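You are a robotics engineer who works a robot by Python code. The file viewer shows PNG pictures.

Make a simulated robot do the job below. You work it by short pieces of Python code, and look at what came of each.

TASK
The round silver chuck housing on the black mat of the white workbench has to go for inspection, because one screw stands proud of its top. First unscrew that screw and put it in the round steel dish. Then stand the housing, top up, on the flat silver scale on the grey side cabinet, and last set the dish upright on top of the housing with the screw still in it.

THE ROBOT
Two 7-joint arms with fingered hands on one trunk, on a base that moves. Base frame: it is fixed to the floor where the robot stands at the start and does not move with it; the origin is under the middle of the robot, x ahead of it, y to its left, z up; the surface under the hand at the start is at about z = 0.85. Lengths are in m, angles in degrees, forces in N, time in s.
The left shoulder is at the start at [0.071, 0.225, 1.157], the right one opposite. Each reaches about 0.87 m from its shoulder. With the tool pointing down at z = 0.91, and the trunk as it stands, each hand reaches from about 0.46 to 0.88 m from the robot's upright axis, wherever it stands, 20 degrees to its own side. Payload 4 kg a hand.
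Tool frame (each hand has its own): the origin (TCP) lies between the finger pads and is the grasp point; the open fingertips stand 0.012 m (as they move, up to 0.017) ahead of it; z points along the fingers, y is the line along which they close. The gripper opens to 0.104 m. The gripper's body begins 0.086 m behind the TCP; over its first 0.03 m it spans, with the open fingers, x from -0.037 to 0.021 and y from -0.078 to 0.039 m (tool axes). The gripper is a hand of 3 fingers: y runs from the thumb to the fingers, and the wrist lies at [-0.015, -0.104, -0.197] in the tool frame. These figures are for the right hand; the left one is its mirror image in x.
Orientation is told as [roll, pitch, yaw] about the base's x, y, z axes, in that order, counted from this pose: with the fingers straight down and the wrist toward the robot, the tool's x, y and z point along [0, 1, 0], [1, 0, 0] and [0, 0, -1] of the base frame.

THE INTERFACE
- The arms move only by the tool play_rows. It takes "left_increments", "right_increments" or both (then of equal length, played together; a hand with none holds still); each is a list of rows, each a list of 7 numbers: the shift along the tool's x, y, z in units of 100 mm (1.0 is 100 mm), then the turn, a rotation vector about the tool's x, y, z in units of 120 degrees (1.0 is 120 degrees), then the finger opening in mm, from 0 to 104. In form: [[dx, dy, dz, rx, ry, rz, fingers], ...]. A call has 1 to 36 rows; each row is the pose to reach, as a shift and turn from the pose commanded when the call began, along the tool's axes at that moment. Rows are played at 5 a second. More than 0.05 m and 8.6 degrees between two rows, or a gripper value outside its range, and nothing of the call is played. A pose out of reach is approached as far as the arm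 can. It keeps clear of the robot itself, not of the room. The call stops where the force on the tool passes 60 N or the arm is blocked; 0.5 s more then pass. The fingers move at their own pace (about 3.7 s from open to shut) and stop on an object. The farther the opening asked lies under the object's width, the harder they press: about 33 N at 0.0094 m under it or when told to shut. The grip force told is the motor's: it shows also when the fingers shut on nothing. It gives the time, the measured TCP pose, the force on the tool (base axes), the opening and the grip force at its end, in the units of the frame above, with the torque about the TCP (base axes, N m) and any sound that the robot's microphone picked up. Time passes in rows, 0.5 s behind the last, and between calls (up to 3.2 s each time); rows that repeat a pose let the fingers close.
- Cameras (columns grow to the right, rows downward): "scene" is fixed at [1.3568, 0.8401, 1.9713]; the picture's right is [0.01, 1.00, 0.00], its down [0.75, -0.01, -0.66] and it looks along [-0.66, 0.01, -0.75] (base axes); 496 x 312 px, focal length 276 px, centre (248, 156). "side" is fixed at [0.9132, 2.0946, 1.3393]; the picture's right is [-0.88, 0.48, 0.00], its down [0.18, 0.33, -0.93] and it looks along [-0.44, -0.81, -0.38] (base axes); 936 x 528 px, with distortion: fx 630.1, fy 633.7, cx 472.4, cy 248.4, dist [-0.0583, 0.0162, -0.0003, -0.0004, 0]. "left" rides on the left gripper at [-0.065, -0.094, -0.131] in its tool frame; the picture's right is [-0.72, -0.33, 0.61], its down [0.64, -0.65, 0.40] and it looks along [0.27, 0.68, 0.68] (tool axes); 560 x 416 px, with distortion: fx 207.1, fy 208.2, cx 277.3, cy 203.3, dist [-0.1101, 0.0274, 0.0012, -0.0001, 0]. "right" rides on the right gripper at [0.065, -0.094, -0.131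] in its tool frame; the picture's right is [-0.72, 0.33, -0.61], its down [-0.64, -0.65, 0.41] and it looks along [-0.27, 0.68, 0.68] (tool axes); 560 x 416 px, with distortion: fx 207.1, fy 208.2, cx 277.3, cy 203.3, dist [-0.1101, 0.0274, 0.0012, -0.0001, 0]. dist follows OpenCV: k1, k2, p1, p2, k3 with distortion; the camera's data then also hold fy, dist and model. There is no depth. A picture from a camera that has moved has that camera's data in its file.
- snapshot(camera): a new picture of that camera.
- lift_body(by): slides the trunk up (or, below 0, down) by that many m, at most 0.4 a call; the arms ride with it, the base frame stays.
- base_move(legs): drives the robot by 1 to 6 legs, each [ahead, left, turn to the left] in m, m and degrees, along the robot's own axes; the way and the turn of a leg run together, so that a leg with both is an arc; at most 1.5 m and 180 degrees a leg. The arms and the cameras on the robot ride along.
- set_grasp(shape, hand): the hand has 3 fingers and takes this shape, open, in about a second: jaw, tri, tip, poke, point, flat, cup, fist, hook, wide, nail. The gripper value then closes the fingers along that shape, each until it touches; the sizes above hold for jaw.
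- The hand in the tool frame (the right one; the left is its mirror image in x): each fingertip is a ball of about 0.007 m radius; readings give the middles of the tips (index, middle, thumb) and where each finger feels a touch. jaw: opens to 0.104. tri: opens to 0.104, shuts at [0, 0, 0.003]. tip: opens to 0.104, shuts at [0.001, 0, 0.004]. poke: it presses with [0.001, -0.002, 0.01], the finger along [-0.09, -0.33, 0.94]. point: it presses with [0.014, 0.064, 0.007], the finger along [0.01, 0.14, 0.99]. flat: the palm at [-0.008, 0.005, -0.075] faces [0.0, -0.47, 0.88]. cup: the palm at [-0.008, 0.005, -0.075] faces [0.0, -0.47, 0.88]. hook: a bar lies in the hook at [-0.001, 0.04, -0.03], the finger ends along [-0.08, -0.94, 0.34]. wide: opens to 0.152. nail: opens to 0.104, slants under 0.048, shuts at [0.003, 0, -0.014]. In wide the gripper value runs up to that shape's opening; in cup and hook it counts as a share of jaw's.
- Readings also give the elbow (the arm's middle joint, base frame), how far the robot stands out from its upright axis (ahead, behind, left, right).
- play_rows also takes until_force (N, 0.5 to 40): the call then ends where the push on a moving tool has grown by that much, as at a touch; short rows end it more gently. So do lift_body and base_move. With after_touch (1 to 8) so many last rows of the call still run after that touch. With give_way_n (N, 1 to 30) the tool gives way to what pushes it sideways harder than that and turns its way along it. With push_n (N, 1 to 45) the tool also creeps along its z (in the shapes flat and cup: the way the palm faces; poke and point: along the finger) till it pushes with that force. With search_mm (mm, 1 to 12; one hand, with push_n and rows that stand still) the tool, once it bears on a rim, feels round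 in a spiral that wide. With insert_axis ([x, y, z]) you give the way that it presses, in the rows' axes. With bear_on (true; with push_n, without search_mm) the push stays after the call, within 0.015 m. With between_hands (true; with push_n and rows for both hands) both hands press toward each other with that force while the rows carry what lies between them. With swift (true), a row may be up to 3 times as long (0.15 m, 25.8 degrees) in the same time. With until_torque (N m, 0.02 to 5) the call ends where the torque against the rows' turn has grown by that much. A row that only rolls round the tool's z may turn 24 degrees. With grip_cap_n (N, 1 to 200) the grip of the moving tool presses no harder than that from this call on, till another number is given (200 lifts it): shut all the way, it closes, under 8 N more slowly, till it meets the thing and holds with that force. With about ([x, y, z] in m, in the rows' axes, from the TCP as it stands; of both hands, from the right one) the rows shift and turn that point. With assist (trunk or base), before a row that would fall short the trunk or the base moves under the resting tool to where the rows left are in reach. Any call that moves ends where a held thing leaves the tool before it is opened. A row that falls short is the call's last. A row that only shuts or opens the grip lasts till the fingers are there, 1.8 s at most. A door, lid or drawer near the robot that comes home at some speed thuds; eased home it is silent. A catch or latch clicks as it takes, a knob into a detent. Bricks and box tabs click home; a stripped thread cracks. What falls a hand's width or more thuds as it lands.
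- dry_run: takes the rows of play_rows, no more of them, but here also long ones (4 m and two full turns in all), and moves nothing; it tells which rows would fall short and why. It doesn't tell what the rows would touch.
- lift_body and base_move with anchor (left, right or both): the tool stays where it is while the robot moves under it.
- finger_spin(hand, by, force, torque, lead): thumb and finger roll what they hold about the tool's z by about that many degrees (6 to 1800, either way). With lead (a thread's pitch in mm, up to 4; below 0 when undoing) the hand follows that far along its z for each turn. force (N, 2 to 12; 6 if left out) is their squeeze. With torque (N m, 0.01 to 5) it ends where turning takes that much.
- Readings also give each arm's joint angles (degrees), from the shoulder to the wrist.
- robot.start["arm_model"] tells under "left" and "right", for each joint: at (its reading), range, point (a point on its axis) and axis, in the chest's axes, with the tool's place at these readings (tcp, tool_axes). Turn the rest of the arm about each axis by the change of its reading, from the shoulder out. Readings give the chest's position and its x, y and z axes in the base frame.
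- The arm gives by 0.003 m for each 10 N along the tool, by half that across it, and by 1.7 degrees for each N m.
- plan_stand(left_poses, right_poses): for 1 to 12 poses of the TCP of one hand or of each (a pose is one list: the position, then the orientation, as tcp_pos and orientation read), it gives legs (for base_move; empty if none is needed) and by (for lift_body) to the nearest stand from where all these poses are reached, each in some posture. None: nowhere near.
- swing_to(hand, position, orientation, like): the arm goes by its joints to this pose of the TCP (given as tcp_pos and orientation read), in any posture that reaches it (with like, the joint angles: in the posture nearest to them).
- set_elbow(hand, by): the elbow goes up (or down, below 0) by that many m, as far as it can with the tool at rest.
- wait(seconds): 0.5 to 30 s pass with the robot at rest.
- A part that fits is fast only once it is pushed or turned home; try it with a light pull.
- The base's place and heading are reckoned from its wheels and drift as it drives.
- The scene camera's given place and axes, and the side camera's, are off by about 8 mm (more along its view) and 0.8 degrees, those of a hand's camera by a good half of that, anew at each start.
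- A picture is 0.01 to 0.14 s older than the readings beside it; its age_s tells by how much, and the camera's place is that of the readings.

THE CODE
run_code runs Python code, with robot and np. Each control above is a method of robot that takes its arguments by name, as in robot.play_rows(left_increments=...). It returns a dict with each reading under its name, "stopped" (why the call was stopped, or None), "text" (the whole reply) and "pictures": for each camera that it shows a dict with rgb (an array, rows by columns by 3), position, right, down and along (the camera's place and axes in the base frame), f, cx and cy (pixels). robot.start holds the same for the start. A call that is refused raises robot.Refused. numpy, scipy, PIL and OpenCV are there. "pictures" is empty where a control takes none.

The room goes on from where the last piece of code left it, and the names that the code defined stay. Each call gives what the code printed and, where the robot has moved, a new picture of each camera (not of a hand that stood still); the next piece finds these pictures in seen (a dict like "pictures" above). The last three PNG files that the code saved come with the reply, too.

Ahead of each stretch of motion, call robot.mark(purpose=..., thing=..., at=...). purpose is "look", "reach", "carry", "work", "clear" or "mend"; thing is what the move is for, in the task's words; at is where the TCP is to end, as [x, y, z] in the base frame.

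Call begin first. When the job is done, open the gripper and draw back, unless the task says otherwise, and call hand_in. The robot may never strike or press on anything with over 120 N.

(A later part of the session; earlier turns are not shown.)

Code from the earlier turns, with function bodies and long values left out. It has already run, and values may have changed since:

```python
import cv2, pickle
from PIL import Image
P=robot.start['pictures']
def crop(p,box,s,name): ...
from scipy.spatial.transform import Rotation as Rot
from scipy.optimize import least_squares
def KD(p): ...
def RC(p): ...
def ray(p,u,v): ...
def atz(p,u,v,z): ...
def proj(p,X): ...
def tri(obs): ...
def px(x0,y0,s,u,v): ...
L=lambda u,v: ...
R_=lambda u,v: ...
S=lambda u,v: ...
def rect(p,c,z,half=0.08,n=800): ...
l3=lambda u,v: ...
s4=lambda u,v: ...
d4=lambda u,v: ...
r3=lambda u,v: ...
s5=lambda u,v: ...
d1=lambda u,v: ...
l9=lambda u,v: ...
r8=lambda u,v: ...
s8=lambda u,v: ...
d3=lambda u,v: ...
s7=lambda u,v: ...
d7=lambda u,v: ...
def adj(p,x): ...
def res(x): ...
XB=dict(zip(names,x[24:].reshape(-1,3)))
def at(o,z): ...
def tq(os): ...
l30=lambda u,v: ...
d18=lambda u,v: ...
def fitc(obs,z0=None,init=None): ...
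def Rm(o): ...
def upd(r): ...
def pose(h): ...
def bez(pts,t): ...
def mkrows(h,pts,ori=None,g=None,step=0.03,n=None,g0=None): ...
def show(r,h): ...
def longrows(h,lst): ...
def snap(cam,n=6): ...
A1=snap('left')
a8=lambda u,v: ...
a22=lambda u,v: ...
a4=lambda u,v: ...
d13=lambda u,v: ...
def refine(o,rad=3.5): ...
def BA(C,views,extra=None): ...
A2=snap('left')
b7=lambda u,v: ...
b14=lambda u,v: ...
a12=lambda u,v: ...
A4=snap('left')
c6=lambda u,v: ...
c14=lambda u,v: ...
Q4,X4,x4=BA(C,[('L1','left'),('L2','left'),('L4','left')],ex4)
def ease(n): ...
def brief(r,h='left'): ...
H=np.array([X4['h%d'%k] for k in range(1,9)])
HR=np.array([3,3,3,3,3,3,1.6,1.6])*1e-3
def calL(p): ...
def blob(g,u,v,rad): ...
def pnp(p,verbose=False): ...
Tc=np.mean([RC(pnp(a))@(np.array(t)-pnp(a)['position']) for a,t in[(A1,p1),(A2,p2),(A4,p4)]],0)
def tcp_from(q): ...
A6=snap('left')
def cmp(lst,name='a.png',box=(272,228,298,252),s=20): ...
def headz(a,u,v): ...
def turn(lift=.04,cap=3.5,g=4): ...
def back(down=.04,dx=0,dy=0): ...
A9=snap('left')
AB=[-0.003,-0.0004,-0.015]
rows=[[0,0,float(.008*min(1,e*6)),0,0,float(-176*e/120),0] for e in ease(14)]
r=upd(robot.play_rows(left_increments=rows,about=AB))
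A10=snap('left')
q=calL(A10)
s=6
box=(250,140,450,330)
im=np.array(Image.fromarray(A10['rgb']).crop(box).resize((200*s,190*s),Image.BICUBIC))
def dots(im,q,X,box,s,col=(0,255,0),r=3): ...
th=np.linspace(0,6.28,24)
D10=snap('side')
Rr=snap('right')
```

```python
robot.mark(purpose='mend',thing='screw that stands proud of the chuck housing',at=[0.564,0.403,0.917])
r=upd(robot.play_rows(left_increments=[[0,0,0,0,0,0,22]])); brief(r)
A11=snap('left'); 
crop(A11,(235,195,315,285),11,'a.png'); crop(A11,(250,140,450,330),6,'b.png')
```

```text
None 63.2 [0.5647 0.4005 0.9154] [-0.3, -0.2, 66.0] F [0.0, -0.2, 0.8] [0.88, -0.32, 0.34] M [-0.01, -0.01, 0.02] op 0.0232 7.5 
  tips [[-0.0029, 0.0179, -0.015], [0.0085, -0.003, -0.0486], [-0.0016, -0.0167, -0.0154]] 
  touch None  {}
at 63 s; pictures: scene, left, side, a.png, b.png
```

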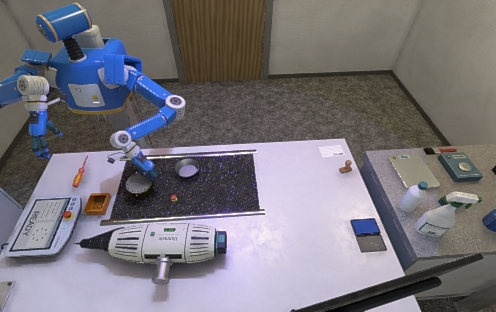

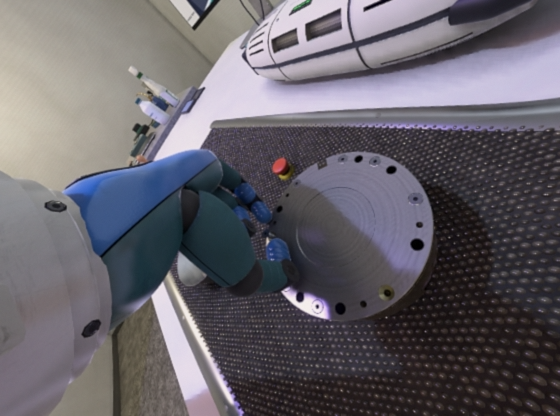

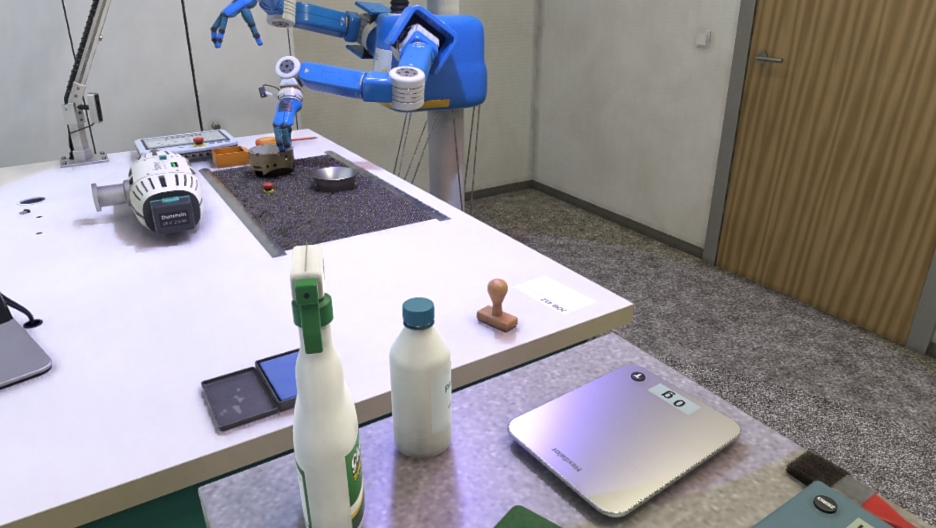

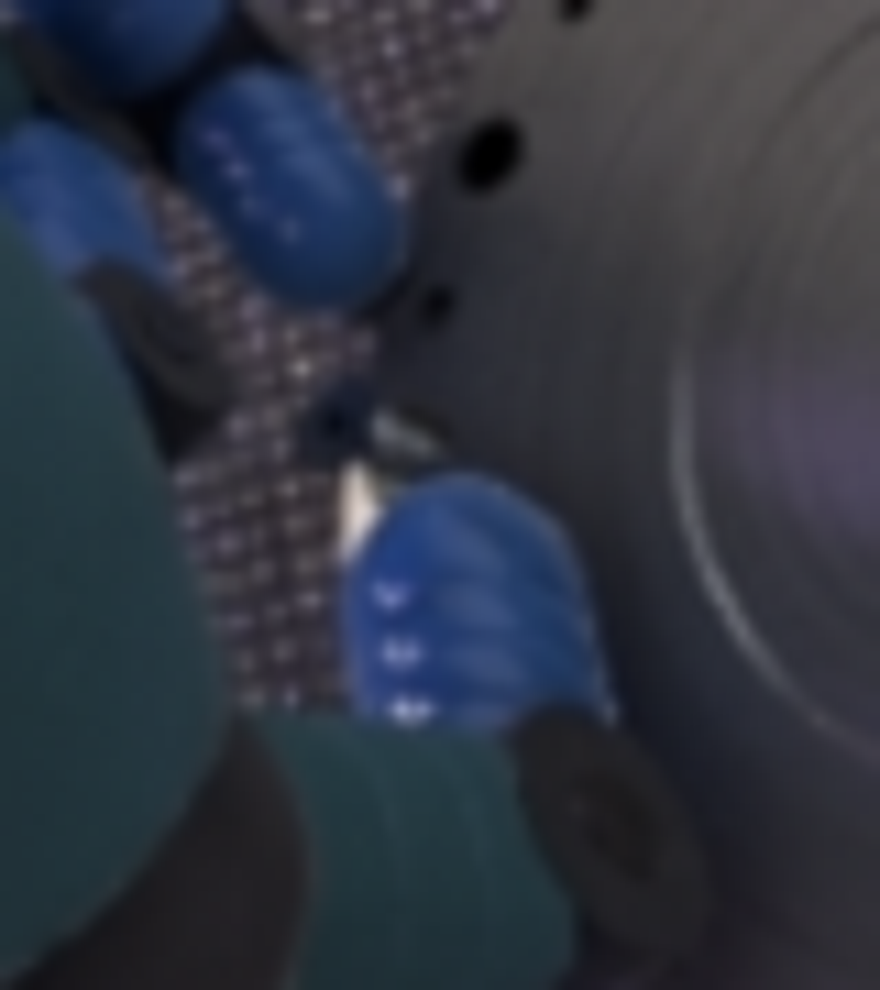

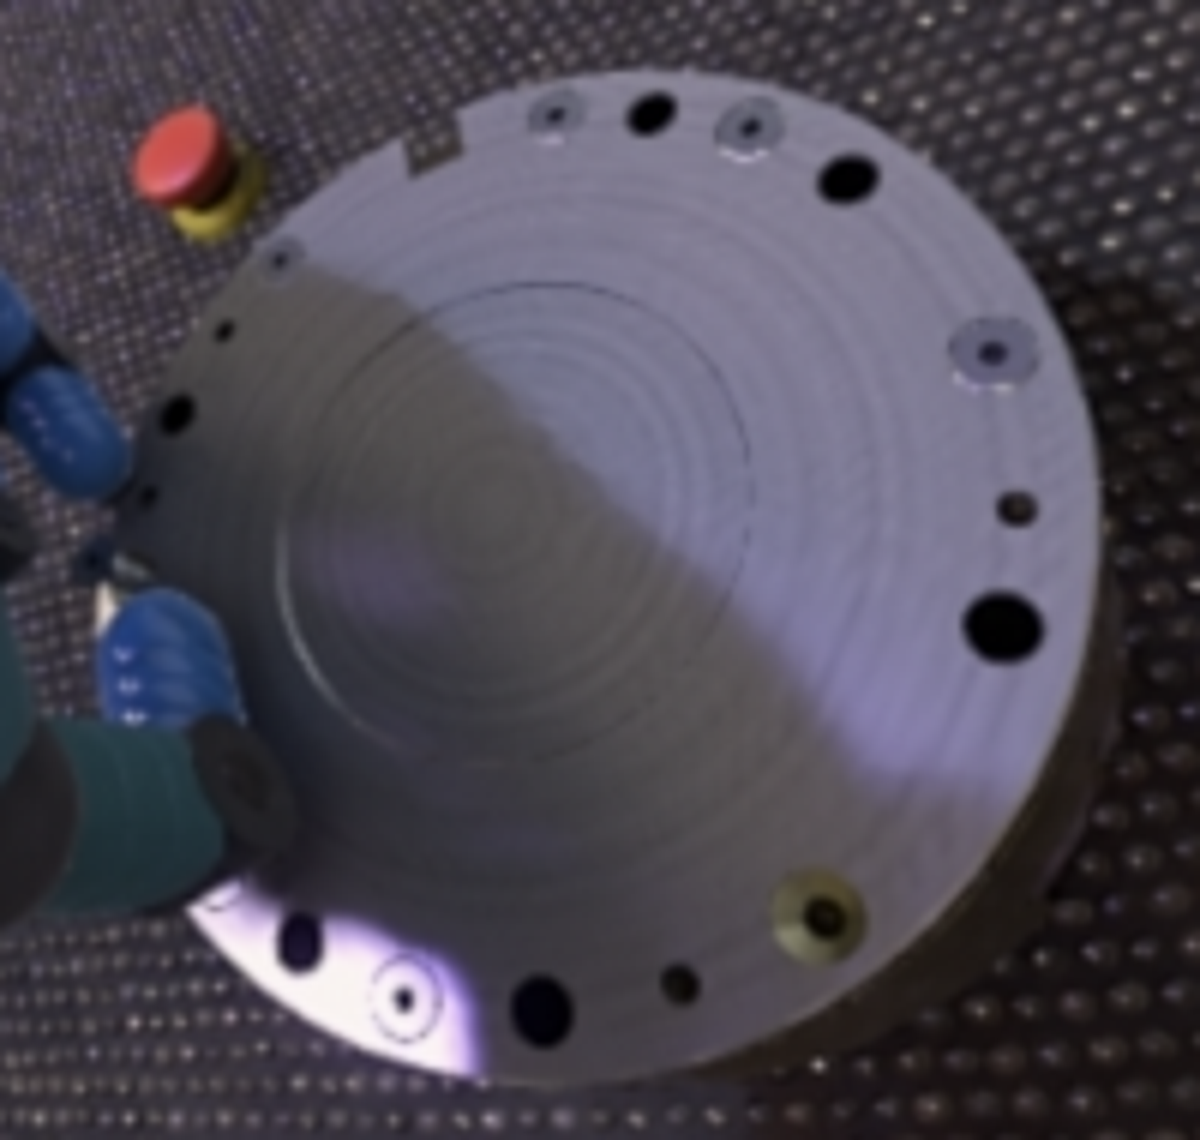

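```python
HC=np.array([.5969,.3560,.9241]); SX=np.array([.5667,.3999])
HP=np.array([-.0015,.004,np.radians(1.7)])
def toH(q,hp):  # camera expressed in the housing's original frame
    Rz=Rot.from_rotvec([0,0,-hp[2]]).as_matrix(); o=dict(q)
    o['position']=Rz@(q['position']-HC-[hp[0],hp[1],0])+HC
    for k in('right','down','along'): o[k]=Rz@q[k]
    return o
def fromH(X,hp): return (np.atleast_2d(X)-HC)@Rot.from_rotvec([0,0,hp[2]]).as_matrix().T+HC+[hp[0],hp[1],0]
def pnp2(p,hp,verbose=True):
    q=toH(calL(p),hp); g=p['rgb'].astype(float).mean(2); ob=[]
    for X,rr_ in zip(H,HR):
        u,v=proj(q,X)[0]; rad=rr_/np.dot(X-q['position'],q['along'])*207+1.5
        if not(8<u<552 and 8<v<408): continue
        b=blob(g,u,v,rad)
        if b and b[2]<.65 and b[3]<.25 and np.hypot(b[0]-u,b[1]-v)<5:
            c=p['rgb'][int(b[1])-4:int(b[1])+5,int(b[0])-4:int(b[0])+5].reshape(-1,3).mean(0)
            if c[0]>0.7*c[1]: ob.append((X,b[:2]))
    def res(x):
        qq=adj(toH(q,x[[0,1,5]]),np.r_[0,0,x[2],x[3],x[4],0]); return np.r_[np.concatenate([(proj(qq,X)[0]-uv)/.12 for X,uv in ob]),x[:2]/.003,x[2]/.001,x[3:5]/np.radians(.15),x[5]/np.radians(1)]
    s=least_squares(res,np.zeros(6),loss='soft_l1',x_scale=.01); x=s.x
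    if verbose: print('pnp',len(ob),x[:3],np.degrees(x[3:]),round(np.abs(s.fun[:-6]).max()*.12,2))
    return adj(toH(q,x[[0,1,5]]),np.r_[0,0,x[2],x[3],x[4],0]),hp+x[[0,1,5]]
Rct=RC(calL(P['left']))@Rm(robot.start['left_orientation'])  # tool->cam
def intool(q,X): return Rct.T@(RC(q)@(np.array(X)-q['position'])-Tc)
def hz(q,u,v):
    zs=np.arange(.925,.945,.00005); uv=proj(q,np.c_[np.full(len(zs),SX[0]),np.full(len(zs),SX[1]),zs]); d=np.hypot(*(uv-[u,v]).T)
    return round(float(zs[d.argmin()]),5),round(float(d.min()),2)
q,hp=pnp2(A11,HP); print(hp,np.degrees(hp[2]),hz(q,*px(235,195,11,337,420)),intool(q,[*SX,.9327]),fromH([*SX,.9327],hp))
HP=hp
q,_=pnp2(A4,np.zeros(3)); print(hz(q,*px(255,205,14,418,527)))
q,_=pnp2(A9,np.zeros(3)); print(hz(q,*px(235,195,11,390,400)),intool(q,[*SX,.9327]))
q,_=pnp2(A1,np.zeros(3)); print(hz(q,*a22(400,432)[1:]))
crop(A9,(215,85,265,135),16,'a.png'); crop(D10,(295,128,325,148),25,'b.png'); crop(A9,(0,0,560,416),2,'c.png')
```

```text
pnp 7 [-0.0003 -0.0005  0.0013] [-0.2354 -0.1465  0.083 ] 1.08
[-0.0018  0.0035  0.0311] 1.7829795913906261 (0.93195, 0.18) [ 0.0018  0.0011 -0.0168] [[0.5636 0.4025 0.9327]]
pnp 8 [-0.001   0.0001  0.001 ] [-0.0627  0.0351 -0.0088] 0.25
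(0.93295, 0.25)
pnp 2 [-0.0026  0.0001  0.0003] [-0.0178 -0.0271  0.1874] 0.01
(0.93255, 0.34) [-0.0024 -0.0003 -0.0155]
pnp 8 [-0.0018  0.0007 -0.0002] [-0.0414 -0.0112  0.1347] 0.28
(0.9325, 0.08)
at 63 s; pictures: a.png, b.png, c.png
```

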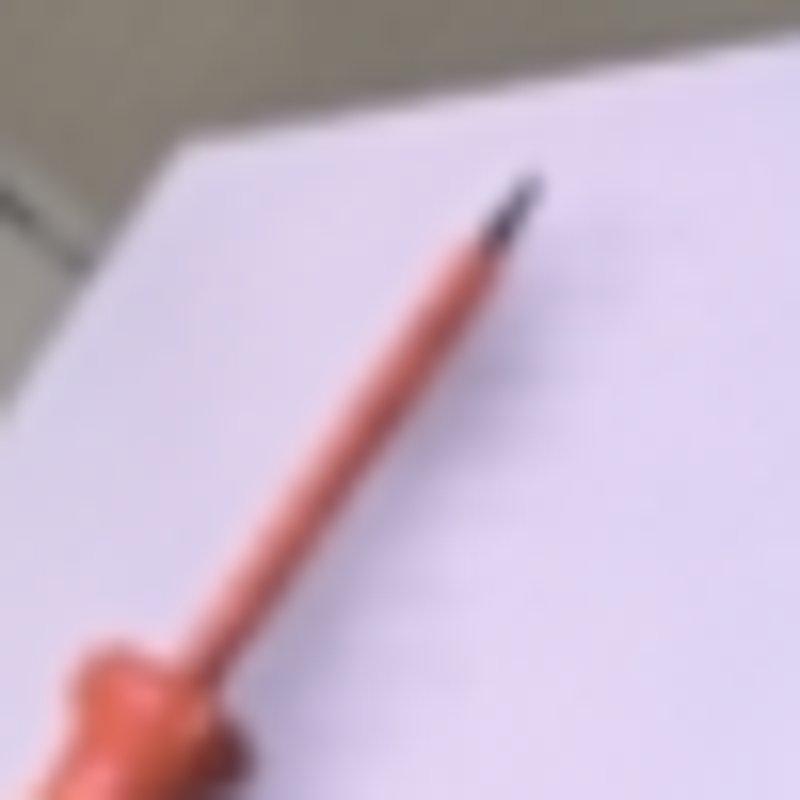

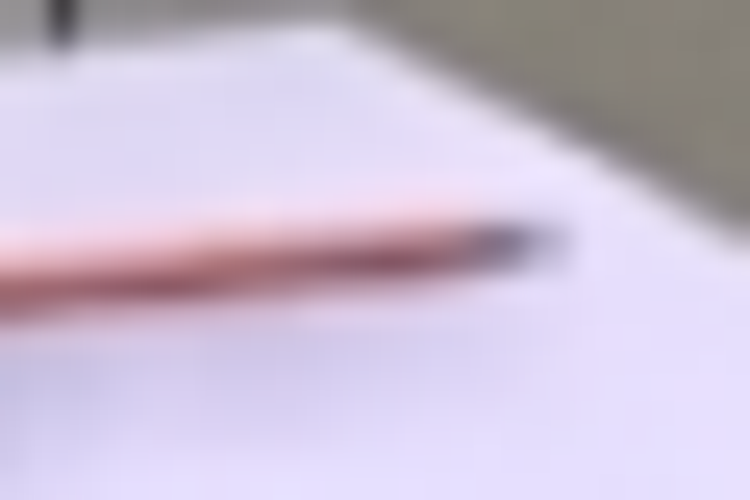

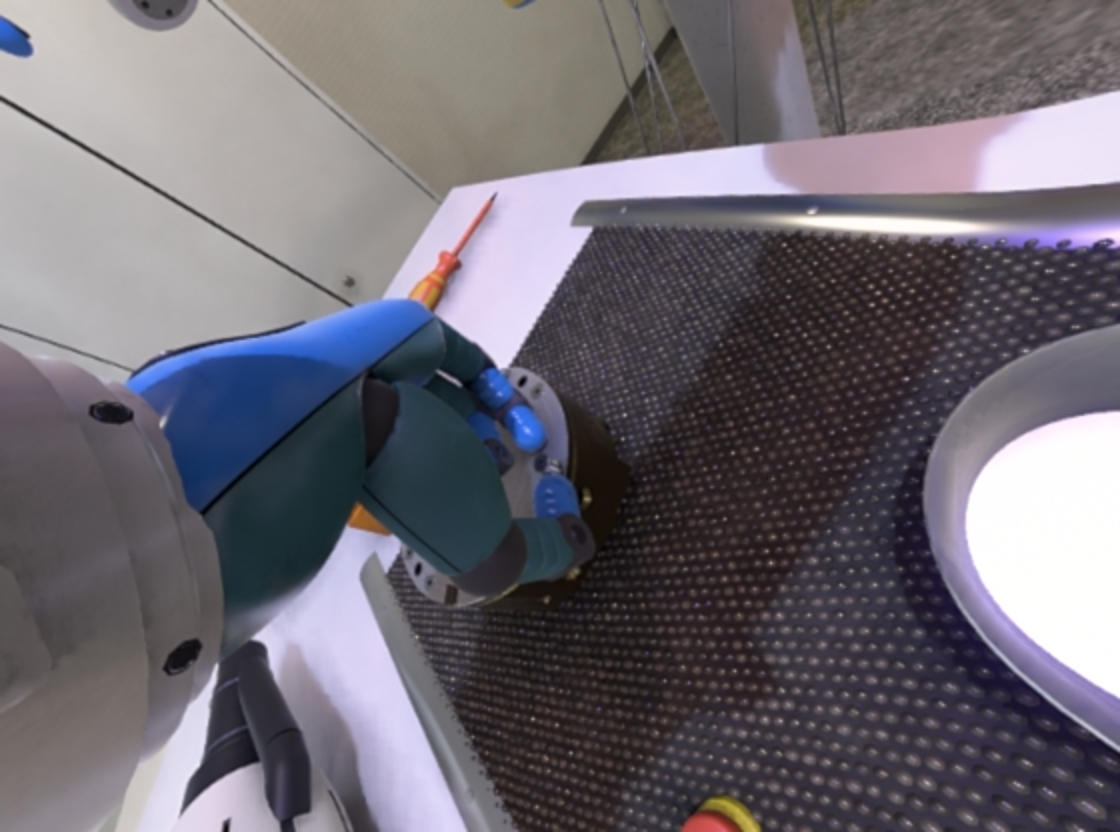

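```python
def over(a,q,z=.9325,s=24,half=11,gain=None):
    c=proj(q,[*SX,.929])[0].round().astype(int); box=(c[0]-half,c[1]-half,c[0]+half,c[1]+half)
    im=np.array(Image.fromarray(a['rgb']).crop(box).resize((2*half*s,2*half*s),Image.LANCZOS)).astype(float)
    im=(255*(np.clip(im/np.percentile(im,97),0,1))**.7).astype(np.uint8)
    th=np.linspace(0,6.28,24)
    dots(im,q,np.c_[SX[0]+.004*np.cos(th),SX[1]+.004*np.sin(th),th*0+z],box,s,(255,0,0),2)
    dots(im,q,[[*SX,z]],box,s,(255,0,0),2)
    dots(im,q,np.c_[SX[0]+.0042*np.cos(th),SX[1]+.0042*np.sin(th),th*0+.9241],box,s,(0,255,0),2)
    dots(im,q,H,box,s,(0,255,0),3)
    return im
Hs,HRs=H.copy(),HR.copy()
H,HR=np.delete(Hs,4,0),np.delete(HRs,4); q11,hp=pnp2(A11,HP); H,HR=Hs,HRs
print(hp,hz(q11,*px(235,195,11,337,420)),intool(q11,[*SX,.9327]))
ims=[over(a,pnp2(a,np.zeros(3))[0]) for a in(A1,A2,A4,A6,A9)]+[over(A11,q11)]
Image.fromarray(np.vstack([np.hstack(ims[:3]),np.hstack(ims[3:])])).save('a.png')
crop(A11,(400,185,435,215),26,'b.png')
crop(P['right'],(140,200,200,260),15,'c.png')
```

```text
pnp 7 [ 0.     -0.      0.0013] [-0.2377 -0.1454  0.0004] 1.08
[-0.0017  0.0035  0.0311] (0.93195, 0.18) [ 0.0018  0.0011 -0.0168]
pnp 8 [-0.0018  0.0007 -0.0002] [-0.0414 -0.0112  0.1347] 0.28
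pnp 5 [-0.0013 -0.0012 -0.0002] [ 0.0622  0.0804 -0.0946] 0.1
pnp 8 [-0.001   0.0001  0.001 ] [-0.0627  0.0351 -0.0088] 0.25
pnp 4 [-0.0024 -0.      0.    ] [-0.0468 -0.0881  0.0031] 0.04
pnp 2 [-0.0026  0.0001  0.0003] [-0.0178 -0.0271  0.1874] 0.01
at 63 s; pictures: a.png, b.png, c.png
```

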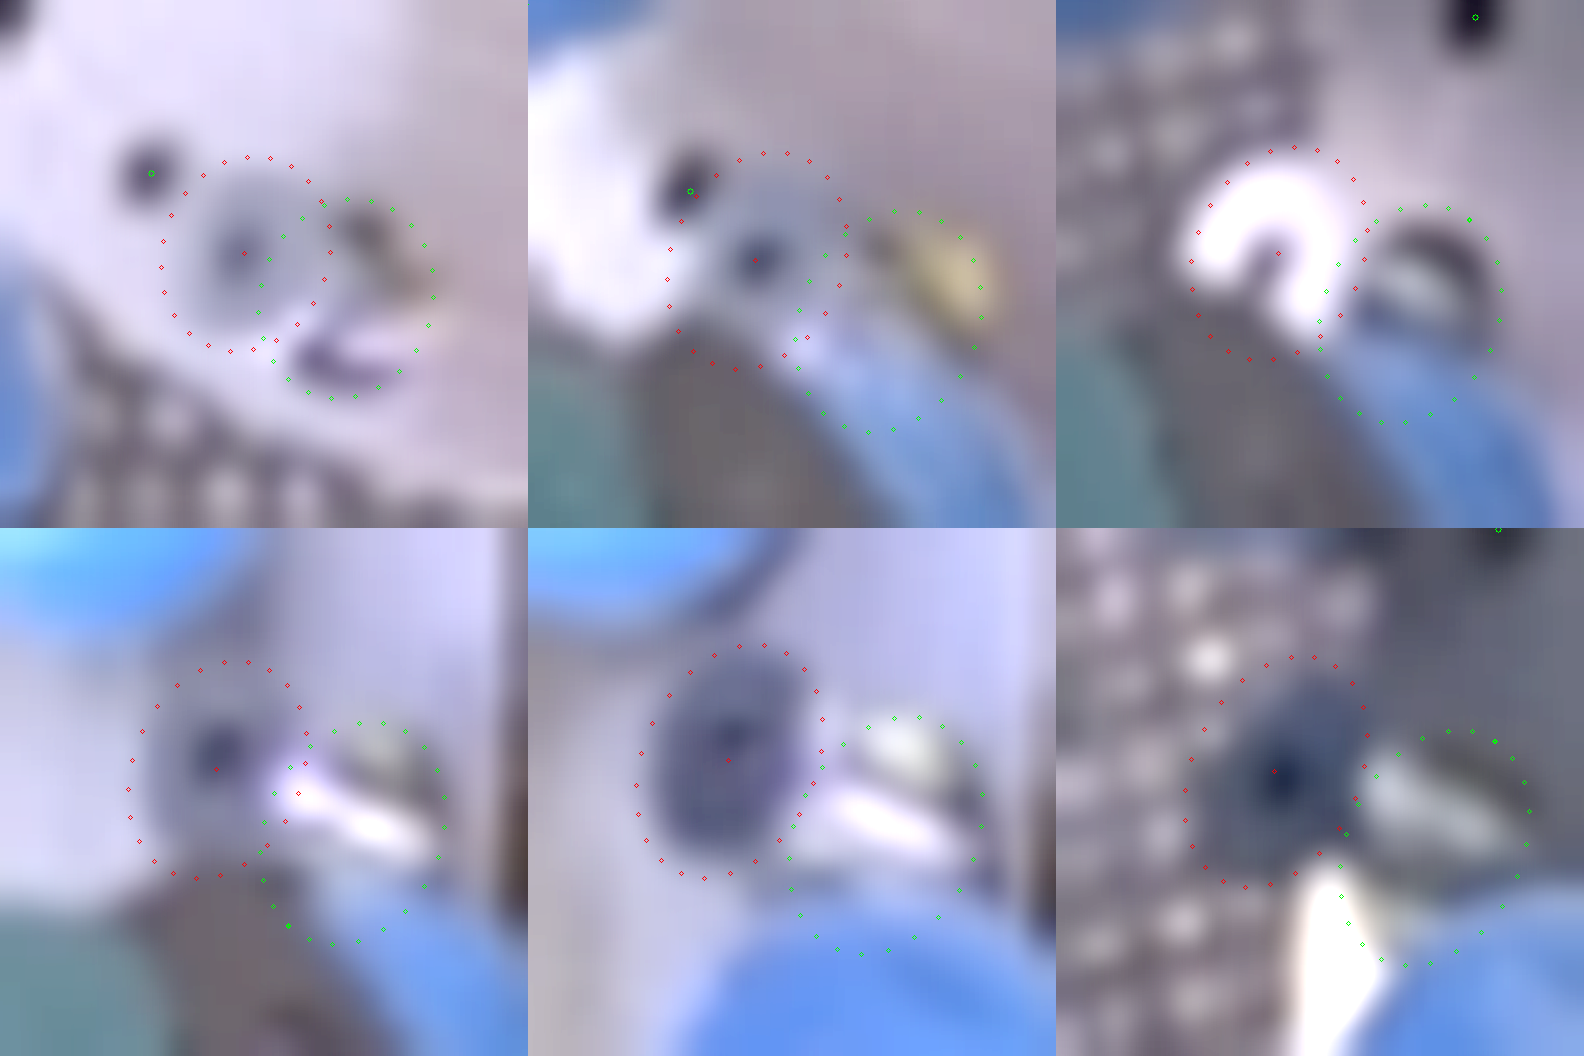

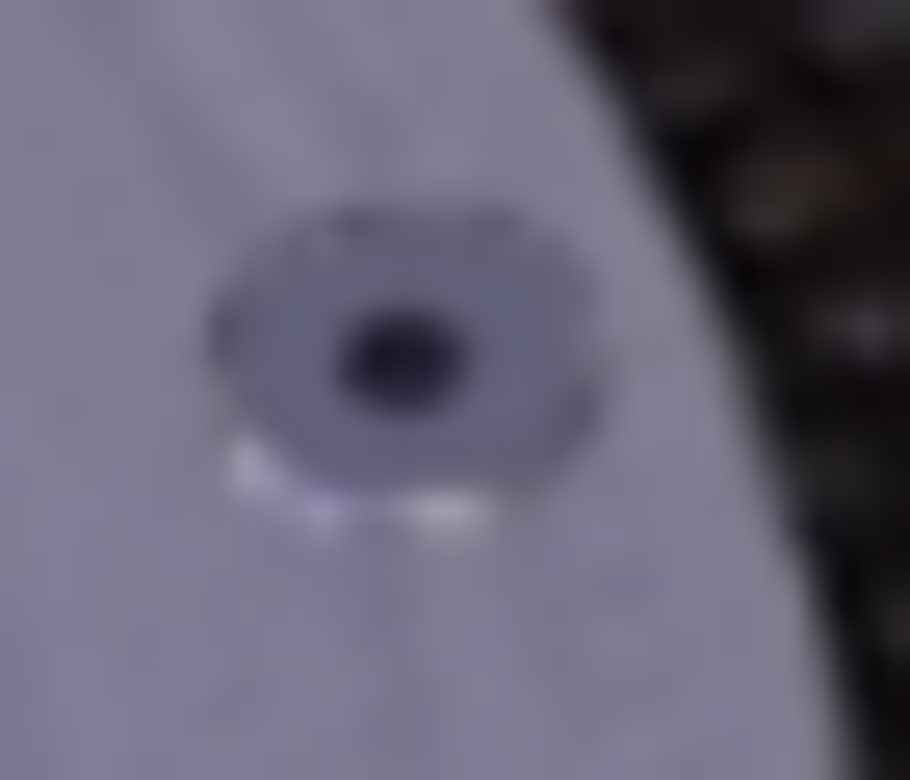

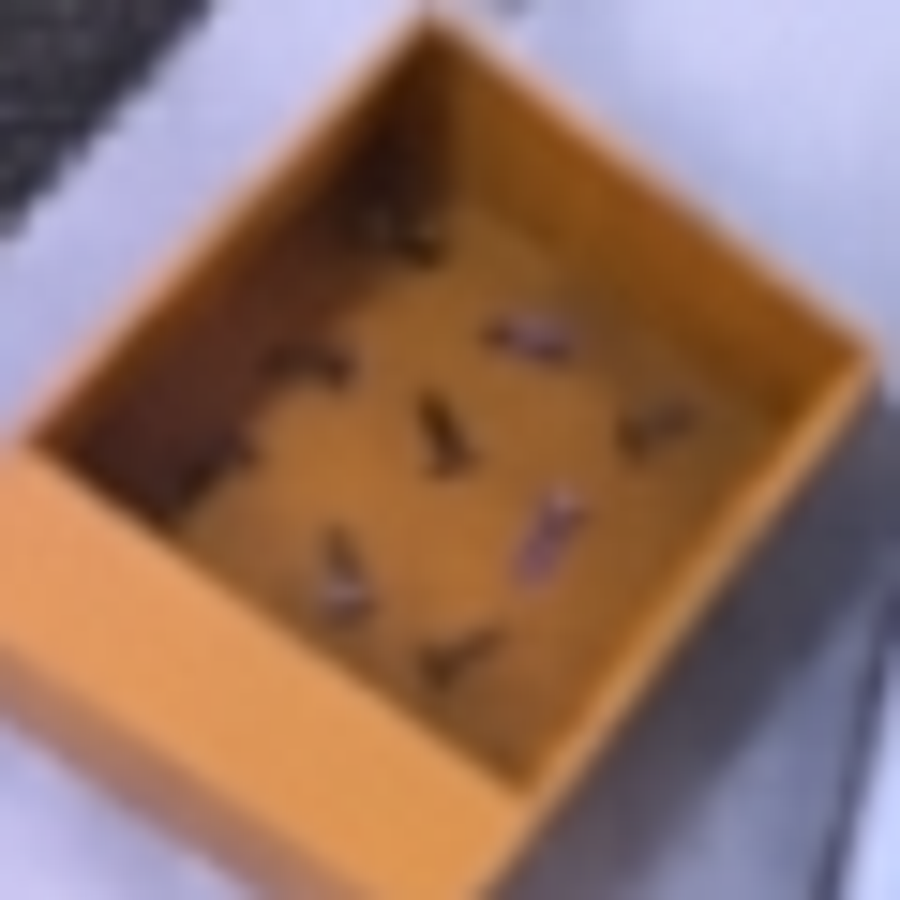

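```python
d=(np.array([.0018,.0011])-np.array(AB[:2]))*10
rows=[[float(d[0]*min(1,e*3)),float(d[1]*min(1,e*3)),-.025,0,0,float(96*e/120),18] for e in ease(8)]+[[float(d[0]),float(d[1]),0,0,0,96/120,18]]*2
r=upd(robot.play_rows(left_increments=rows,about=AB)); brief(r)
A12=snap('left'); q,hp=pnp2(A12,HP); print(hp,intool(q,[*SX,.9325]))
crop(A12,(235,195,315,285),11,'a.png'); Image.fromarray(over(A12,q)).save('b.png'); crop(snap('side'),(260,120,310,165),18,'c.png')
```

```text
Traceback (most recent call last):
  File "code37", line 4, in <module>
    r=upd(robot.play_rows(left_increments=rows,about=AB)); brief(r)
          ~~~~~~~~~~~~~~~^^^^^^^^^^^^^^^^^^^^^^^^^^^^^^^
Refused: row 3 steps farther than a row can; nothing moved
at 63 s; pictures: scene, side
```

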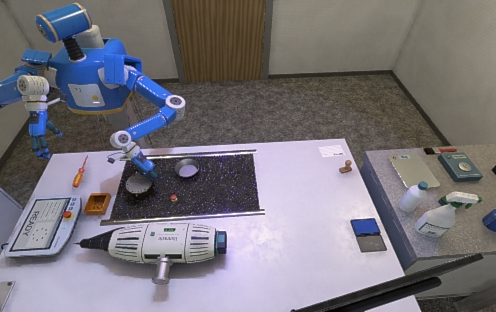

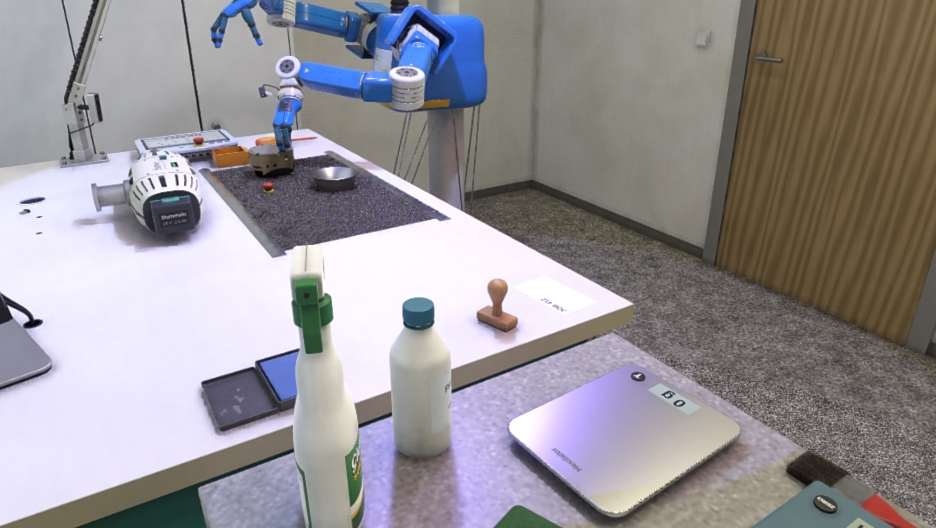

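```python
rows=[[float(d[0]),float(d[1]),-.025,0,0,float(96*e/120),18] for e in ease(8)]+[[float(d[0]),float(d[1]),0,0,0,96/120,18]]*2
r=upd(robot.play_rows(left_increments=rows,about=AB)); brief(r)
A12=snap('left'); q,hp=pnp2(A12,HP); print(hp,intool(q,[*SX,.9325]))
crop(A12,(235,195,315,285),11,'a.png'); Image.fromarray(over(A12,q)).save('b.png'); crop(snap('side'),(260,120,310,165),18,'c.png')
```

```text
None 65.5 [0.564  0.4047 0.9174] [0.2, -0.1, -30.0] F [1.1, 0.1, 2.1] None M [-0.02, -0.04, 0.04] op 0.0176 0.1 
  tips [[-0.0026, 0.0162, -0.0141], [0.0096, -0.0037, -0.0468], [-0.0016, -0.017, -0.0152]] 
  touch [[-0.0062, 0.012, -0.0069], None, None] [[0.5713, 0.3933, 0.9243], None, None] {}
pnp 4 [-0.0014 -0.0005  0.0003] [ 0.0423 -0.0948  0.0315] 0.06
[-0.0032  0.003   0.0317] [-0.0037  0.0013 -0.0155]
at 66 s; pictures: scene, left, side, a.png, b.png, c.png
```

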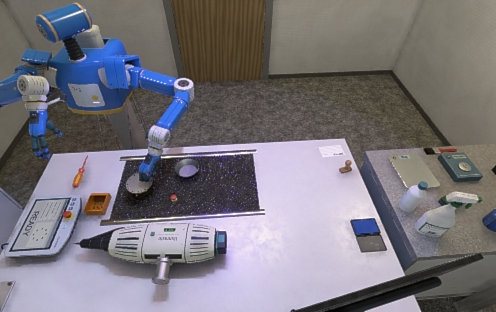

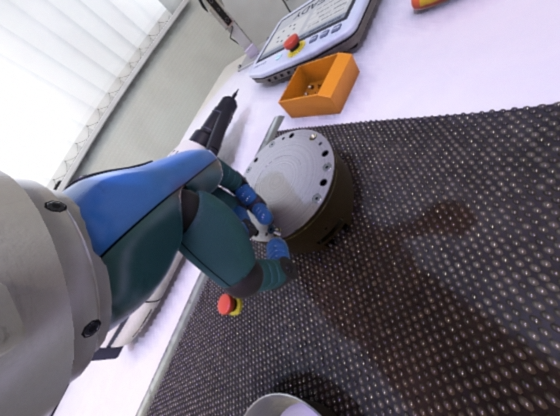

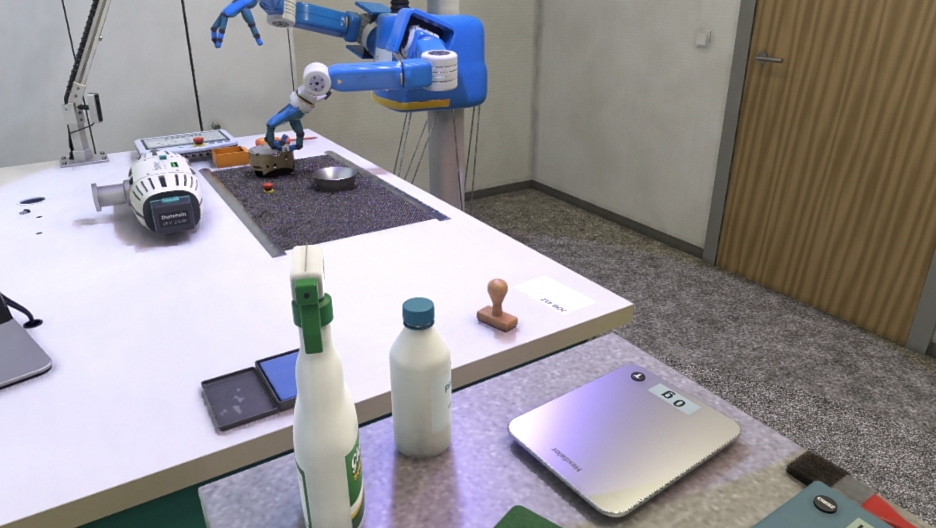

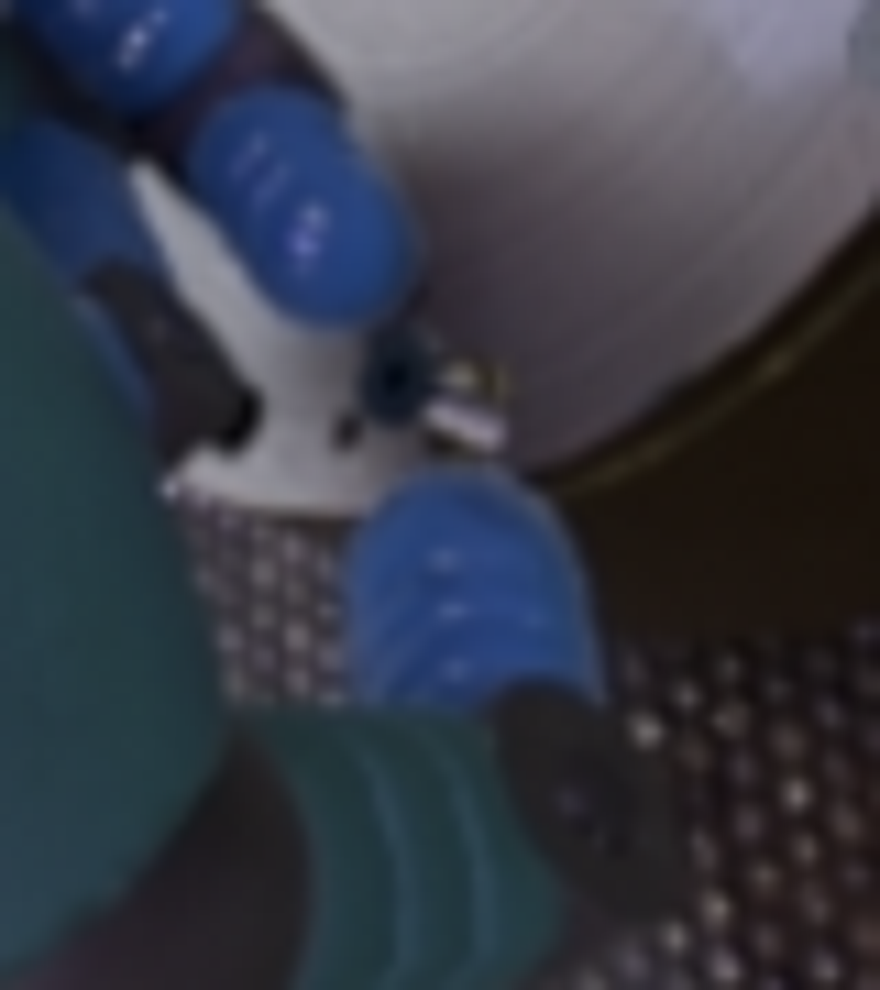

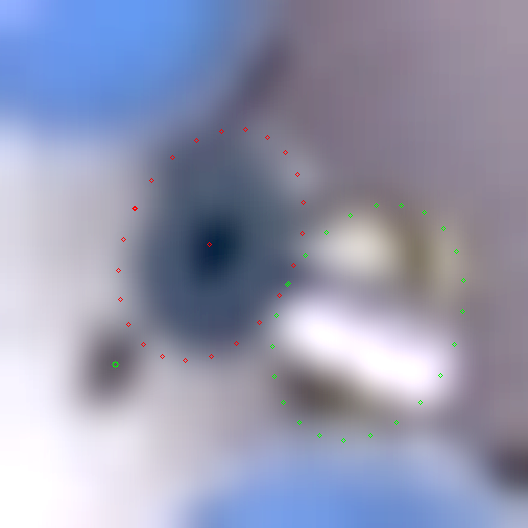

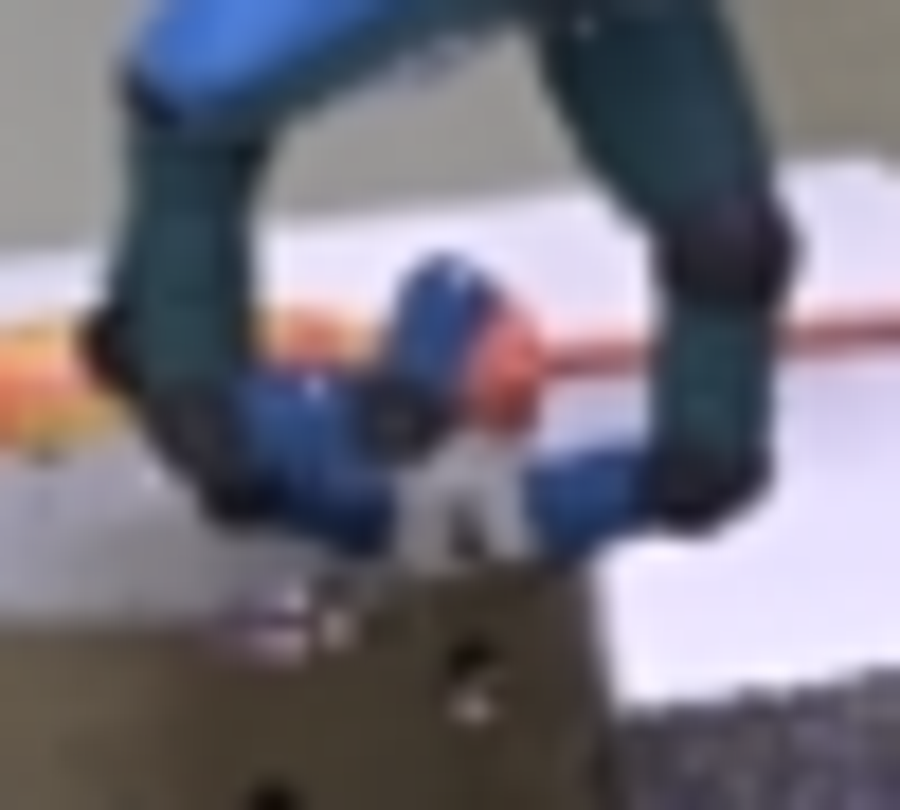

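```python
r=upd(robot.play_rows(left_increments=[[-.011,.014,0,0,0,0,14]]))
robot.mark(purpose='work',thing='screw that stands proud of the chuck housing',at=[0.564,0.403,0.918])
r=upd(robot.finger_spin(hand='left',by=-180,force=6,lead=-0.7)); brief(r); print(r['text'][r['text'].find('chest axes'):])
A13=snap('left'); q,hp=pnp2(A13,HP); print(hp,intool(q,[*SX,.9325]))
crop(A13,(235,195,315,285),11,'a.png'); Image.fromarray(over(A13,q)).save('b.png'); crop(snap('side'),(260,120,310,165),18,'c.png')
```

```text
the grip shut on nothing 77.9 [0.566  0.4007 0.9172] [0.4, 0.1, 28.5] F [0.9, -3.9, 0.2] [-0.38, -2.33, 0.13] M [0.07, 0.0, 0.02] op 0.0 5.8 
  tips [[-0.005, 0.0015, -0.0151], [0.0081, -0.0018, -0.0576], [-0.0034, -0.0083, -0.0154]] 
  touch [[-0.0017, -0.0028, -0.0119], None, [-0.0011, -0.0041, -0.0134]] [[0.5644, 0.3978, 0.9291], None, [0.563, 0.3977, 0.9306]] {}
chest axes: [[1.0, 0.0, -0.0027], [0.0, 1.0, -0.001], [0.0027, 0.001, 1.0]]
fingers rolled: -87.0
strokes: 2
stopped: the grip shut on nothing
pnp 5 [0.0005 0.0006 0.0014] [0.0559 0.0455 0.0204] 0.09
[-0.0012  0.0041  0.0315] [ 0.0028 -0.0019 -0.015 ]
at 78 s; pictures: scene, left, side, a.png, b.png, c.png
```

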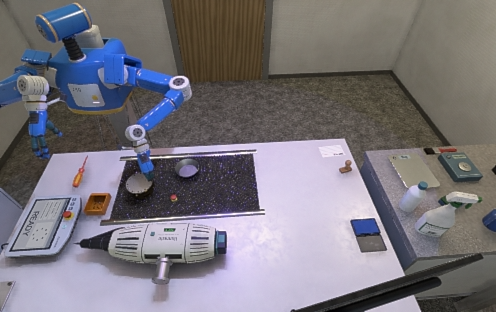

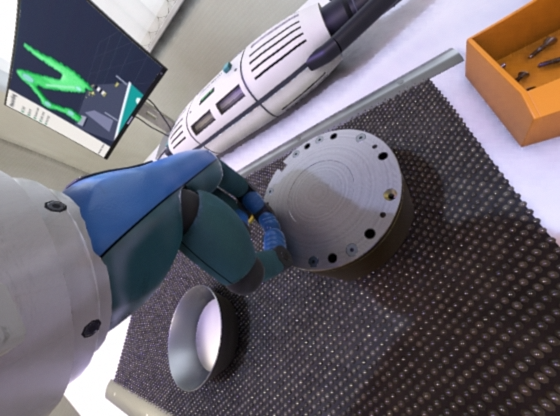

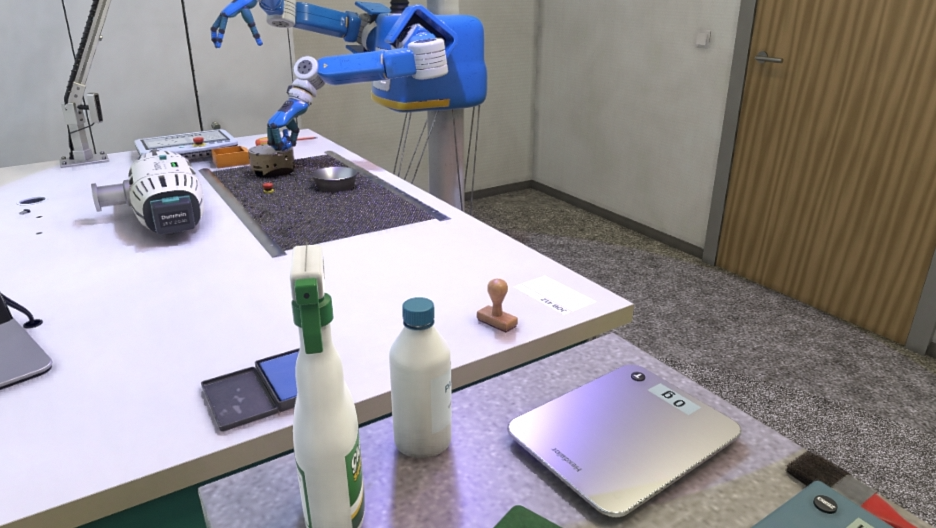

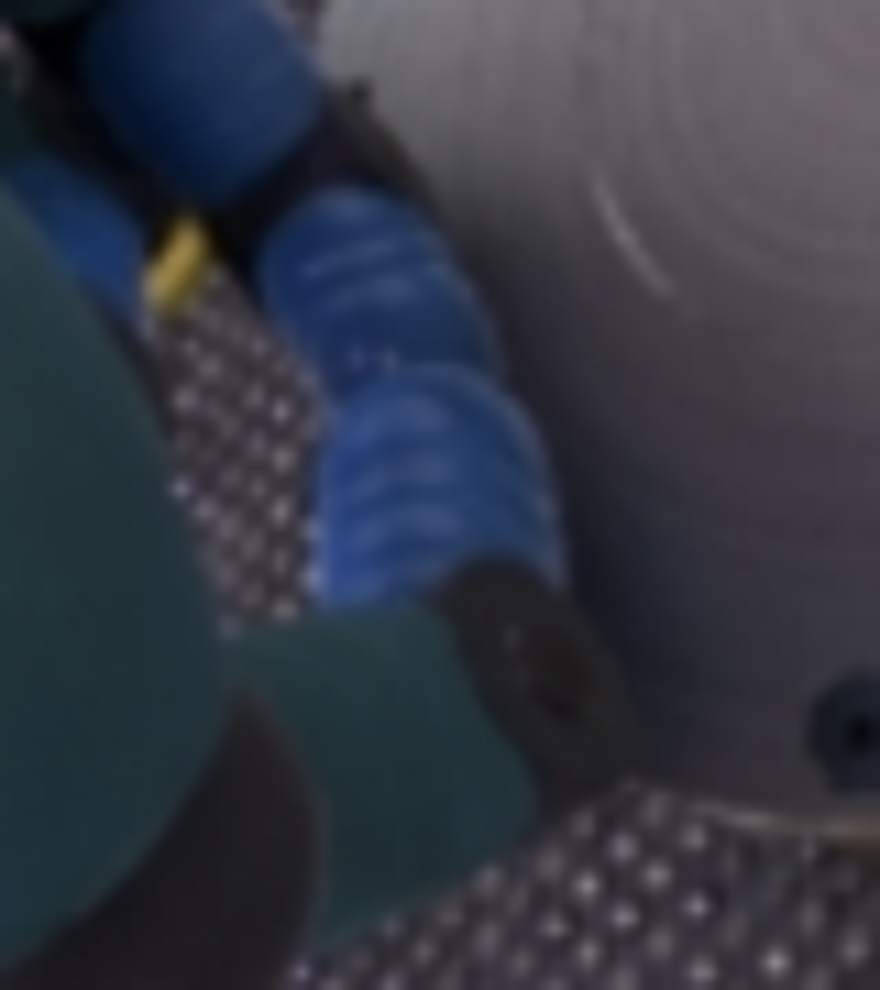

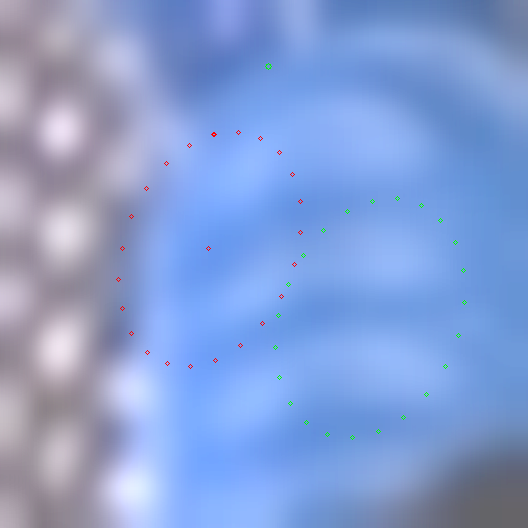

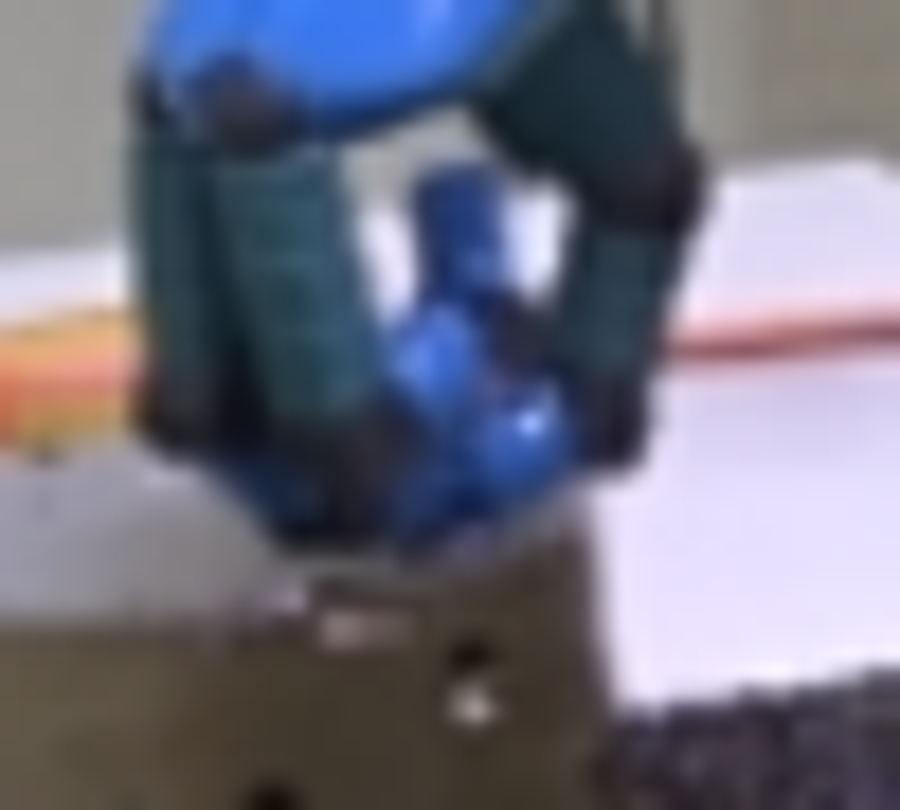

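```python
robot.mark(purpose='mend',thing='screw that stands proud of the chuck housing',at=[0.572,0.421,0.918])
TH=[-0.002,-0.022,-0.0155]
rows=[[0,0,0,0,0,0,30],[.06,.03,-.01,-2/120,0,0,30],[.12,.08,0,-4/120,0,0,30],[.152,.141,.008,-4/120,0,0,30]]
r=upd(robot.play_rows(left_increments=rows,about=TH)); brief(r)
A14=snap('left'); q,hp=pnp2(A14,HP); print(hp,intool(q,[*SX,.9325]))
crop(A14,(235,195,315,285),11,'a.png'); Image.fromarray(over(A14,q)).save('b.png'); crop(snap('side'),(260,120,310,165),18,'c.png')
```

```text
None 79.8 [0.573  0.4226 0.9186] [0.5, -4.0, 28.5] F [0.5, 0.6, 0.0] None M [0.02, 0.0, -0.01] op 0.0308 0.1 
  tips [[-0.0022, 0.0218, -0.0138], [0.0082, -0.0042, -0.0477], [-0.0016, -0.0229, -0.0149]] 
  touch None  {}
pnp 8 [-0.0004 -0.     -0.0005] [-0.0748  0.004  -0.007 ] 0.17
[-0.0021  0.0035  0.031 ] [-0.0128 -0.0166 -0.0152]
at 80 s; pictures: scene, left, side, a.png, b.png, c.png
```

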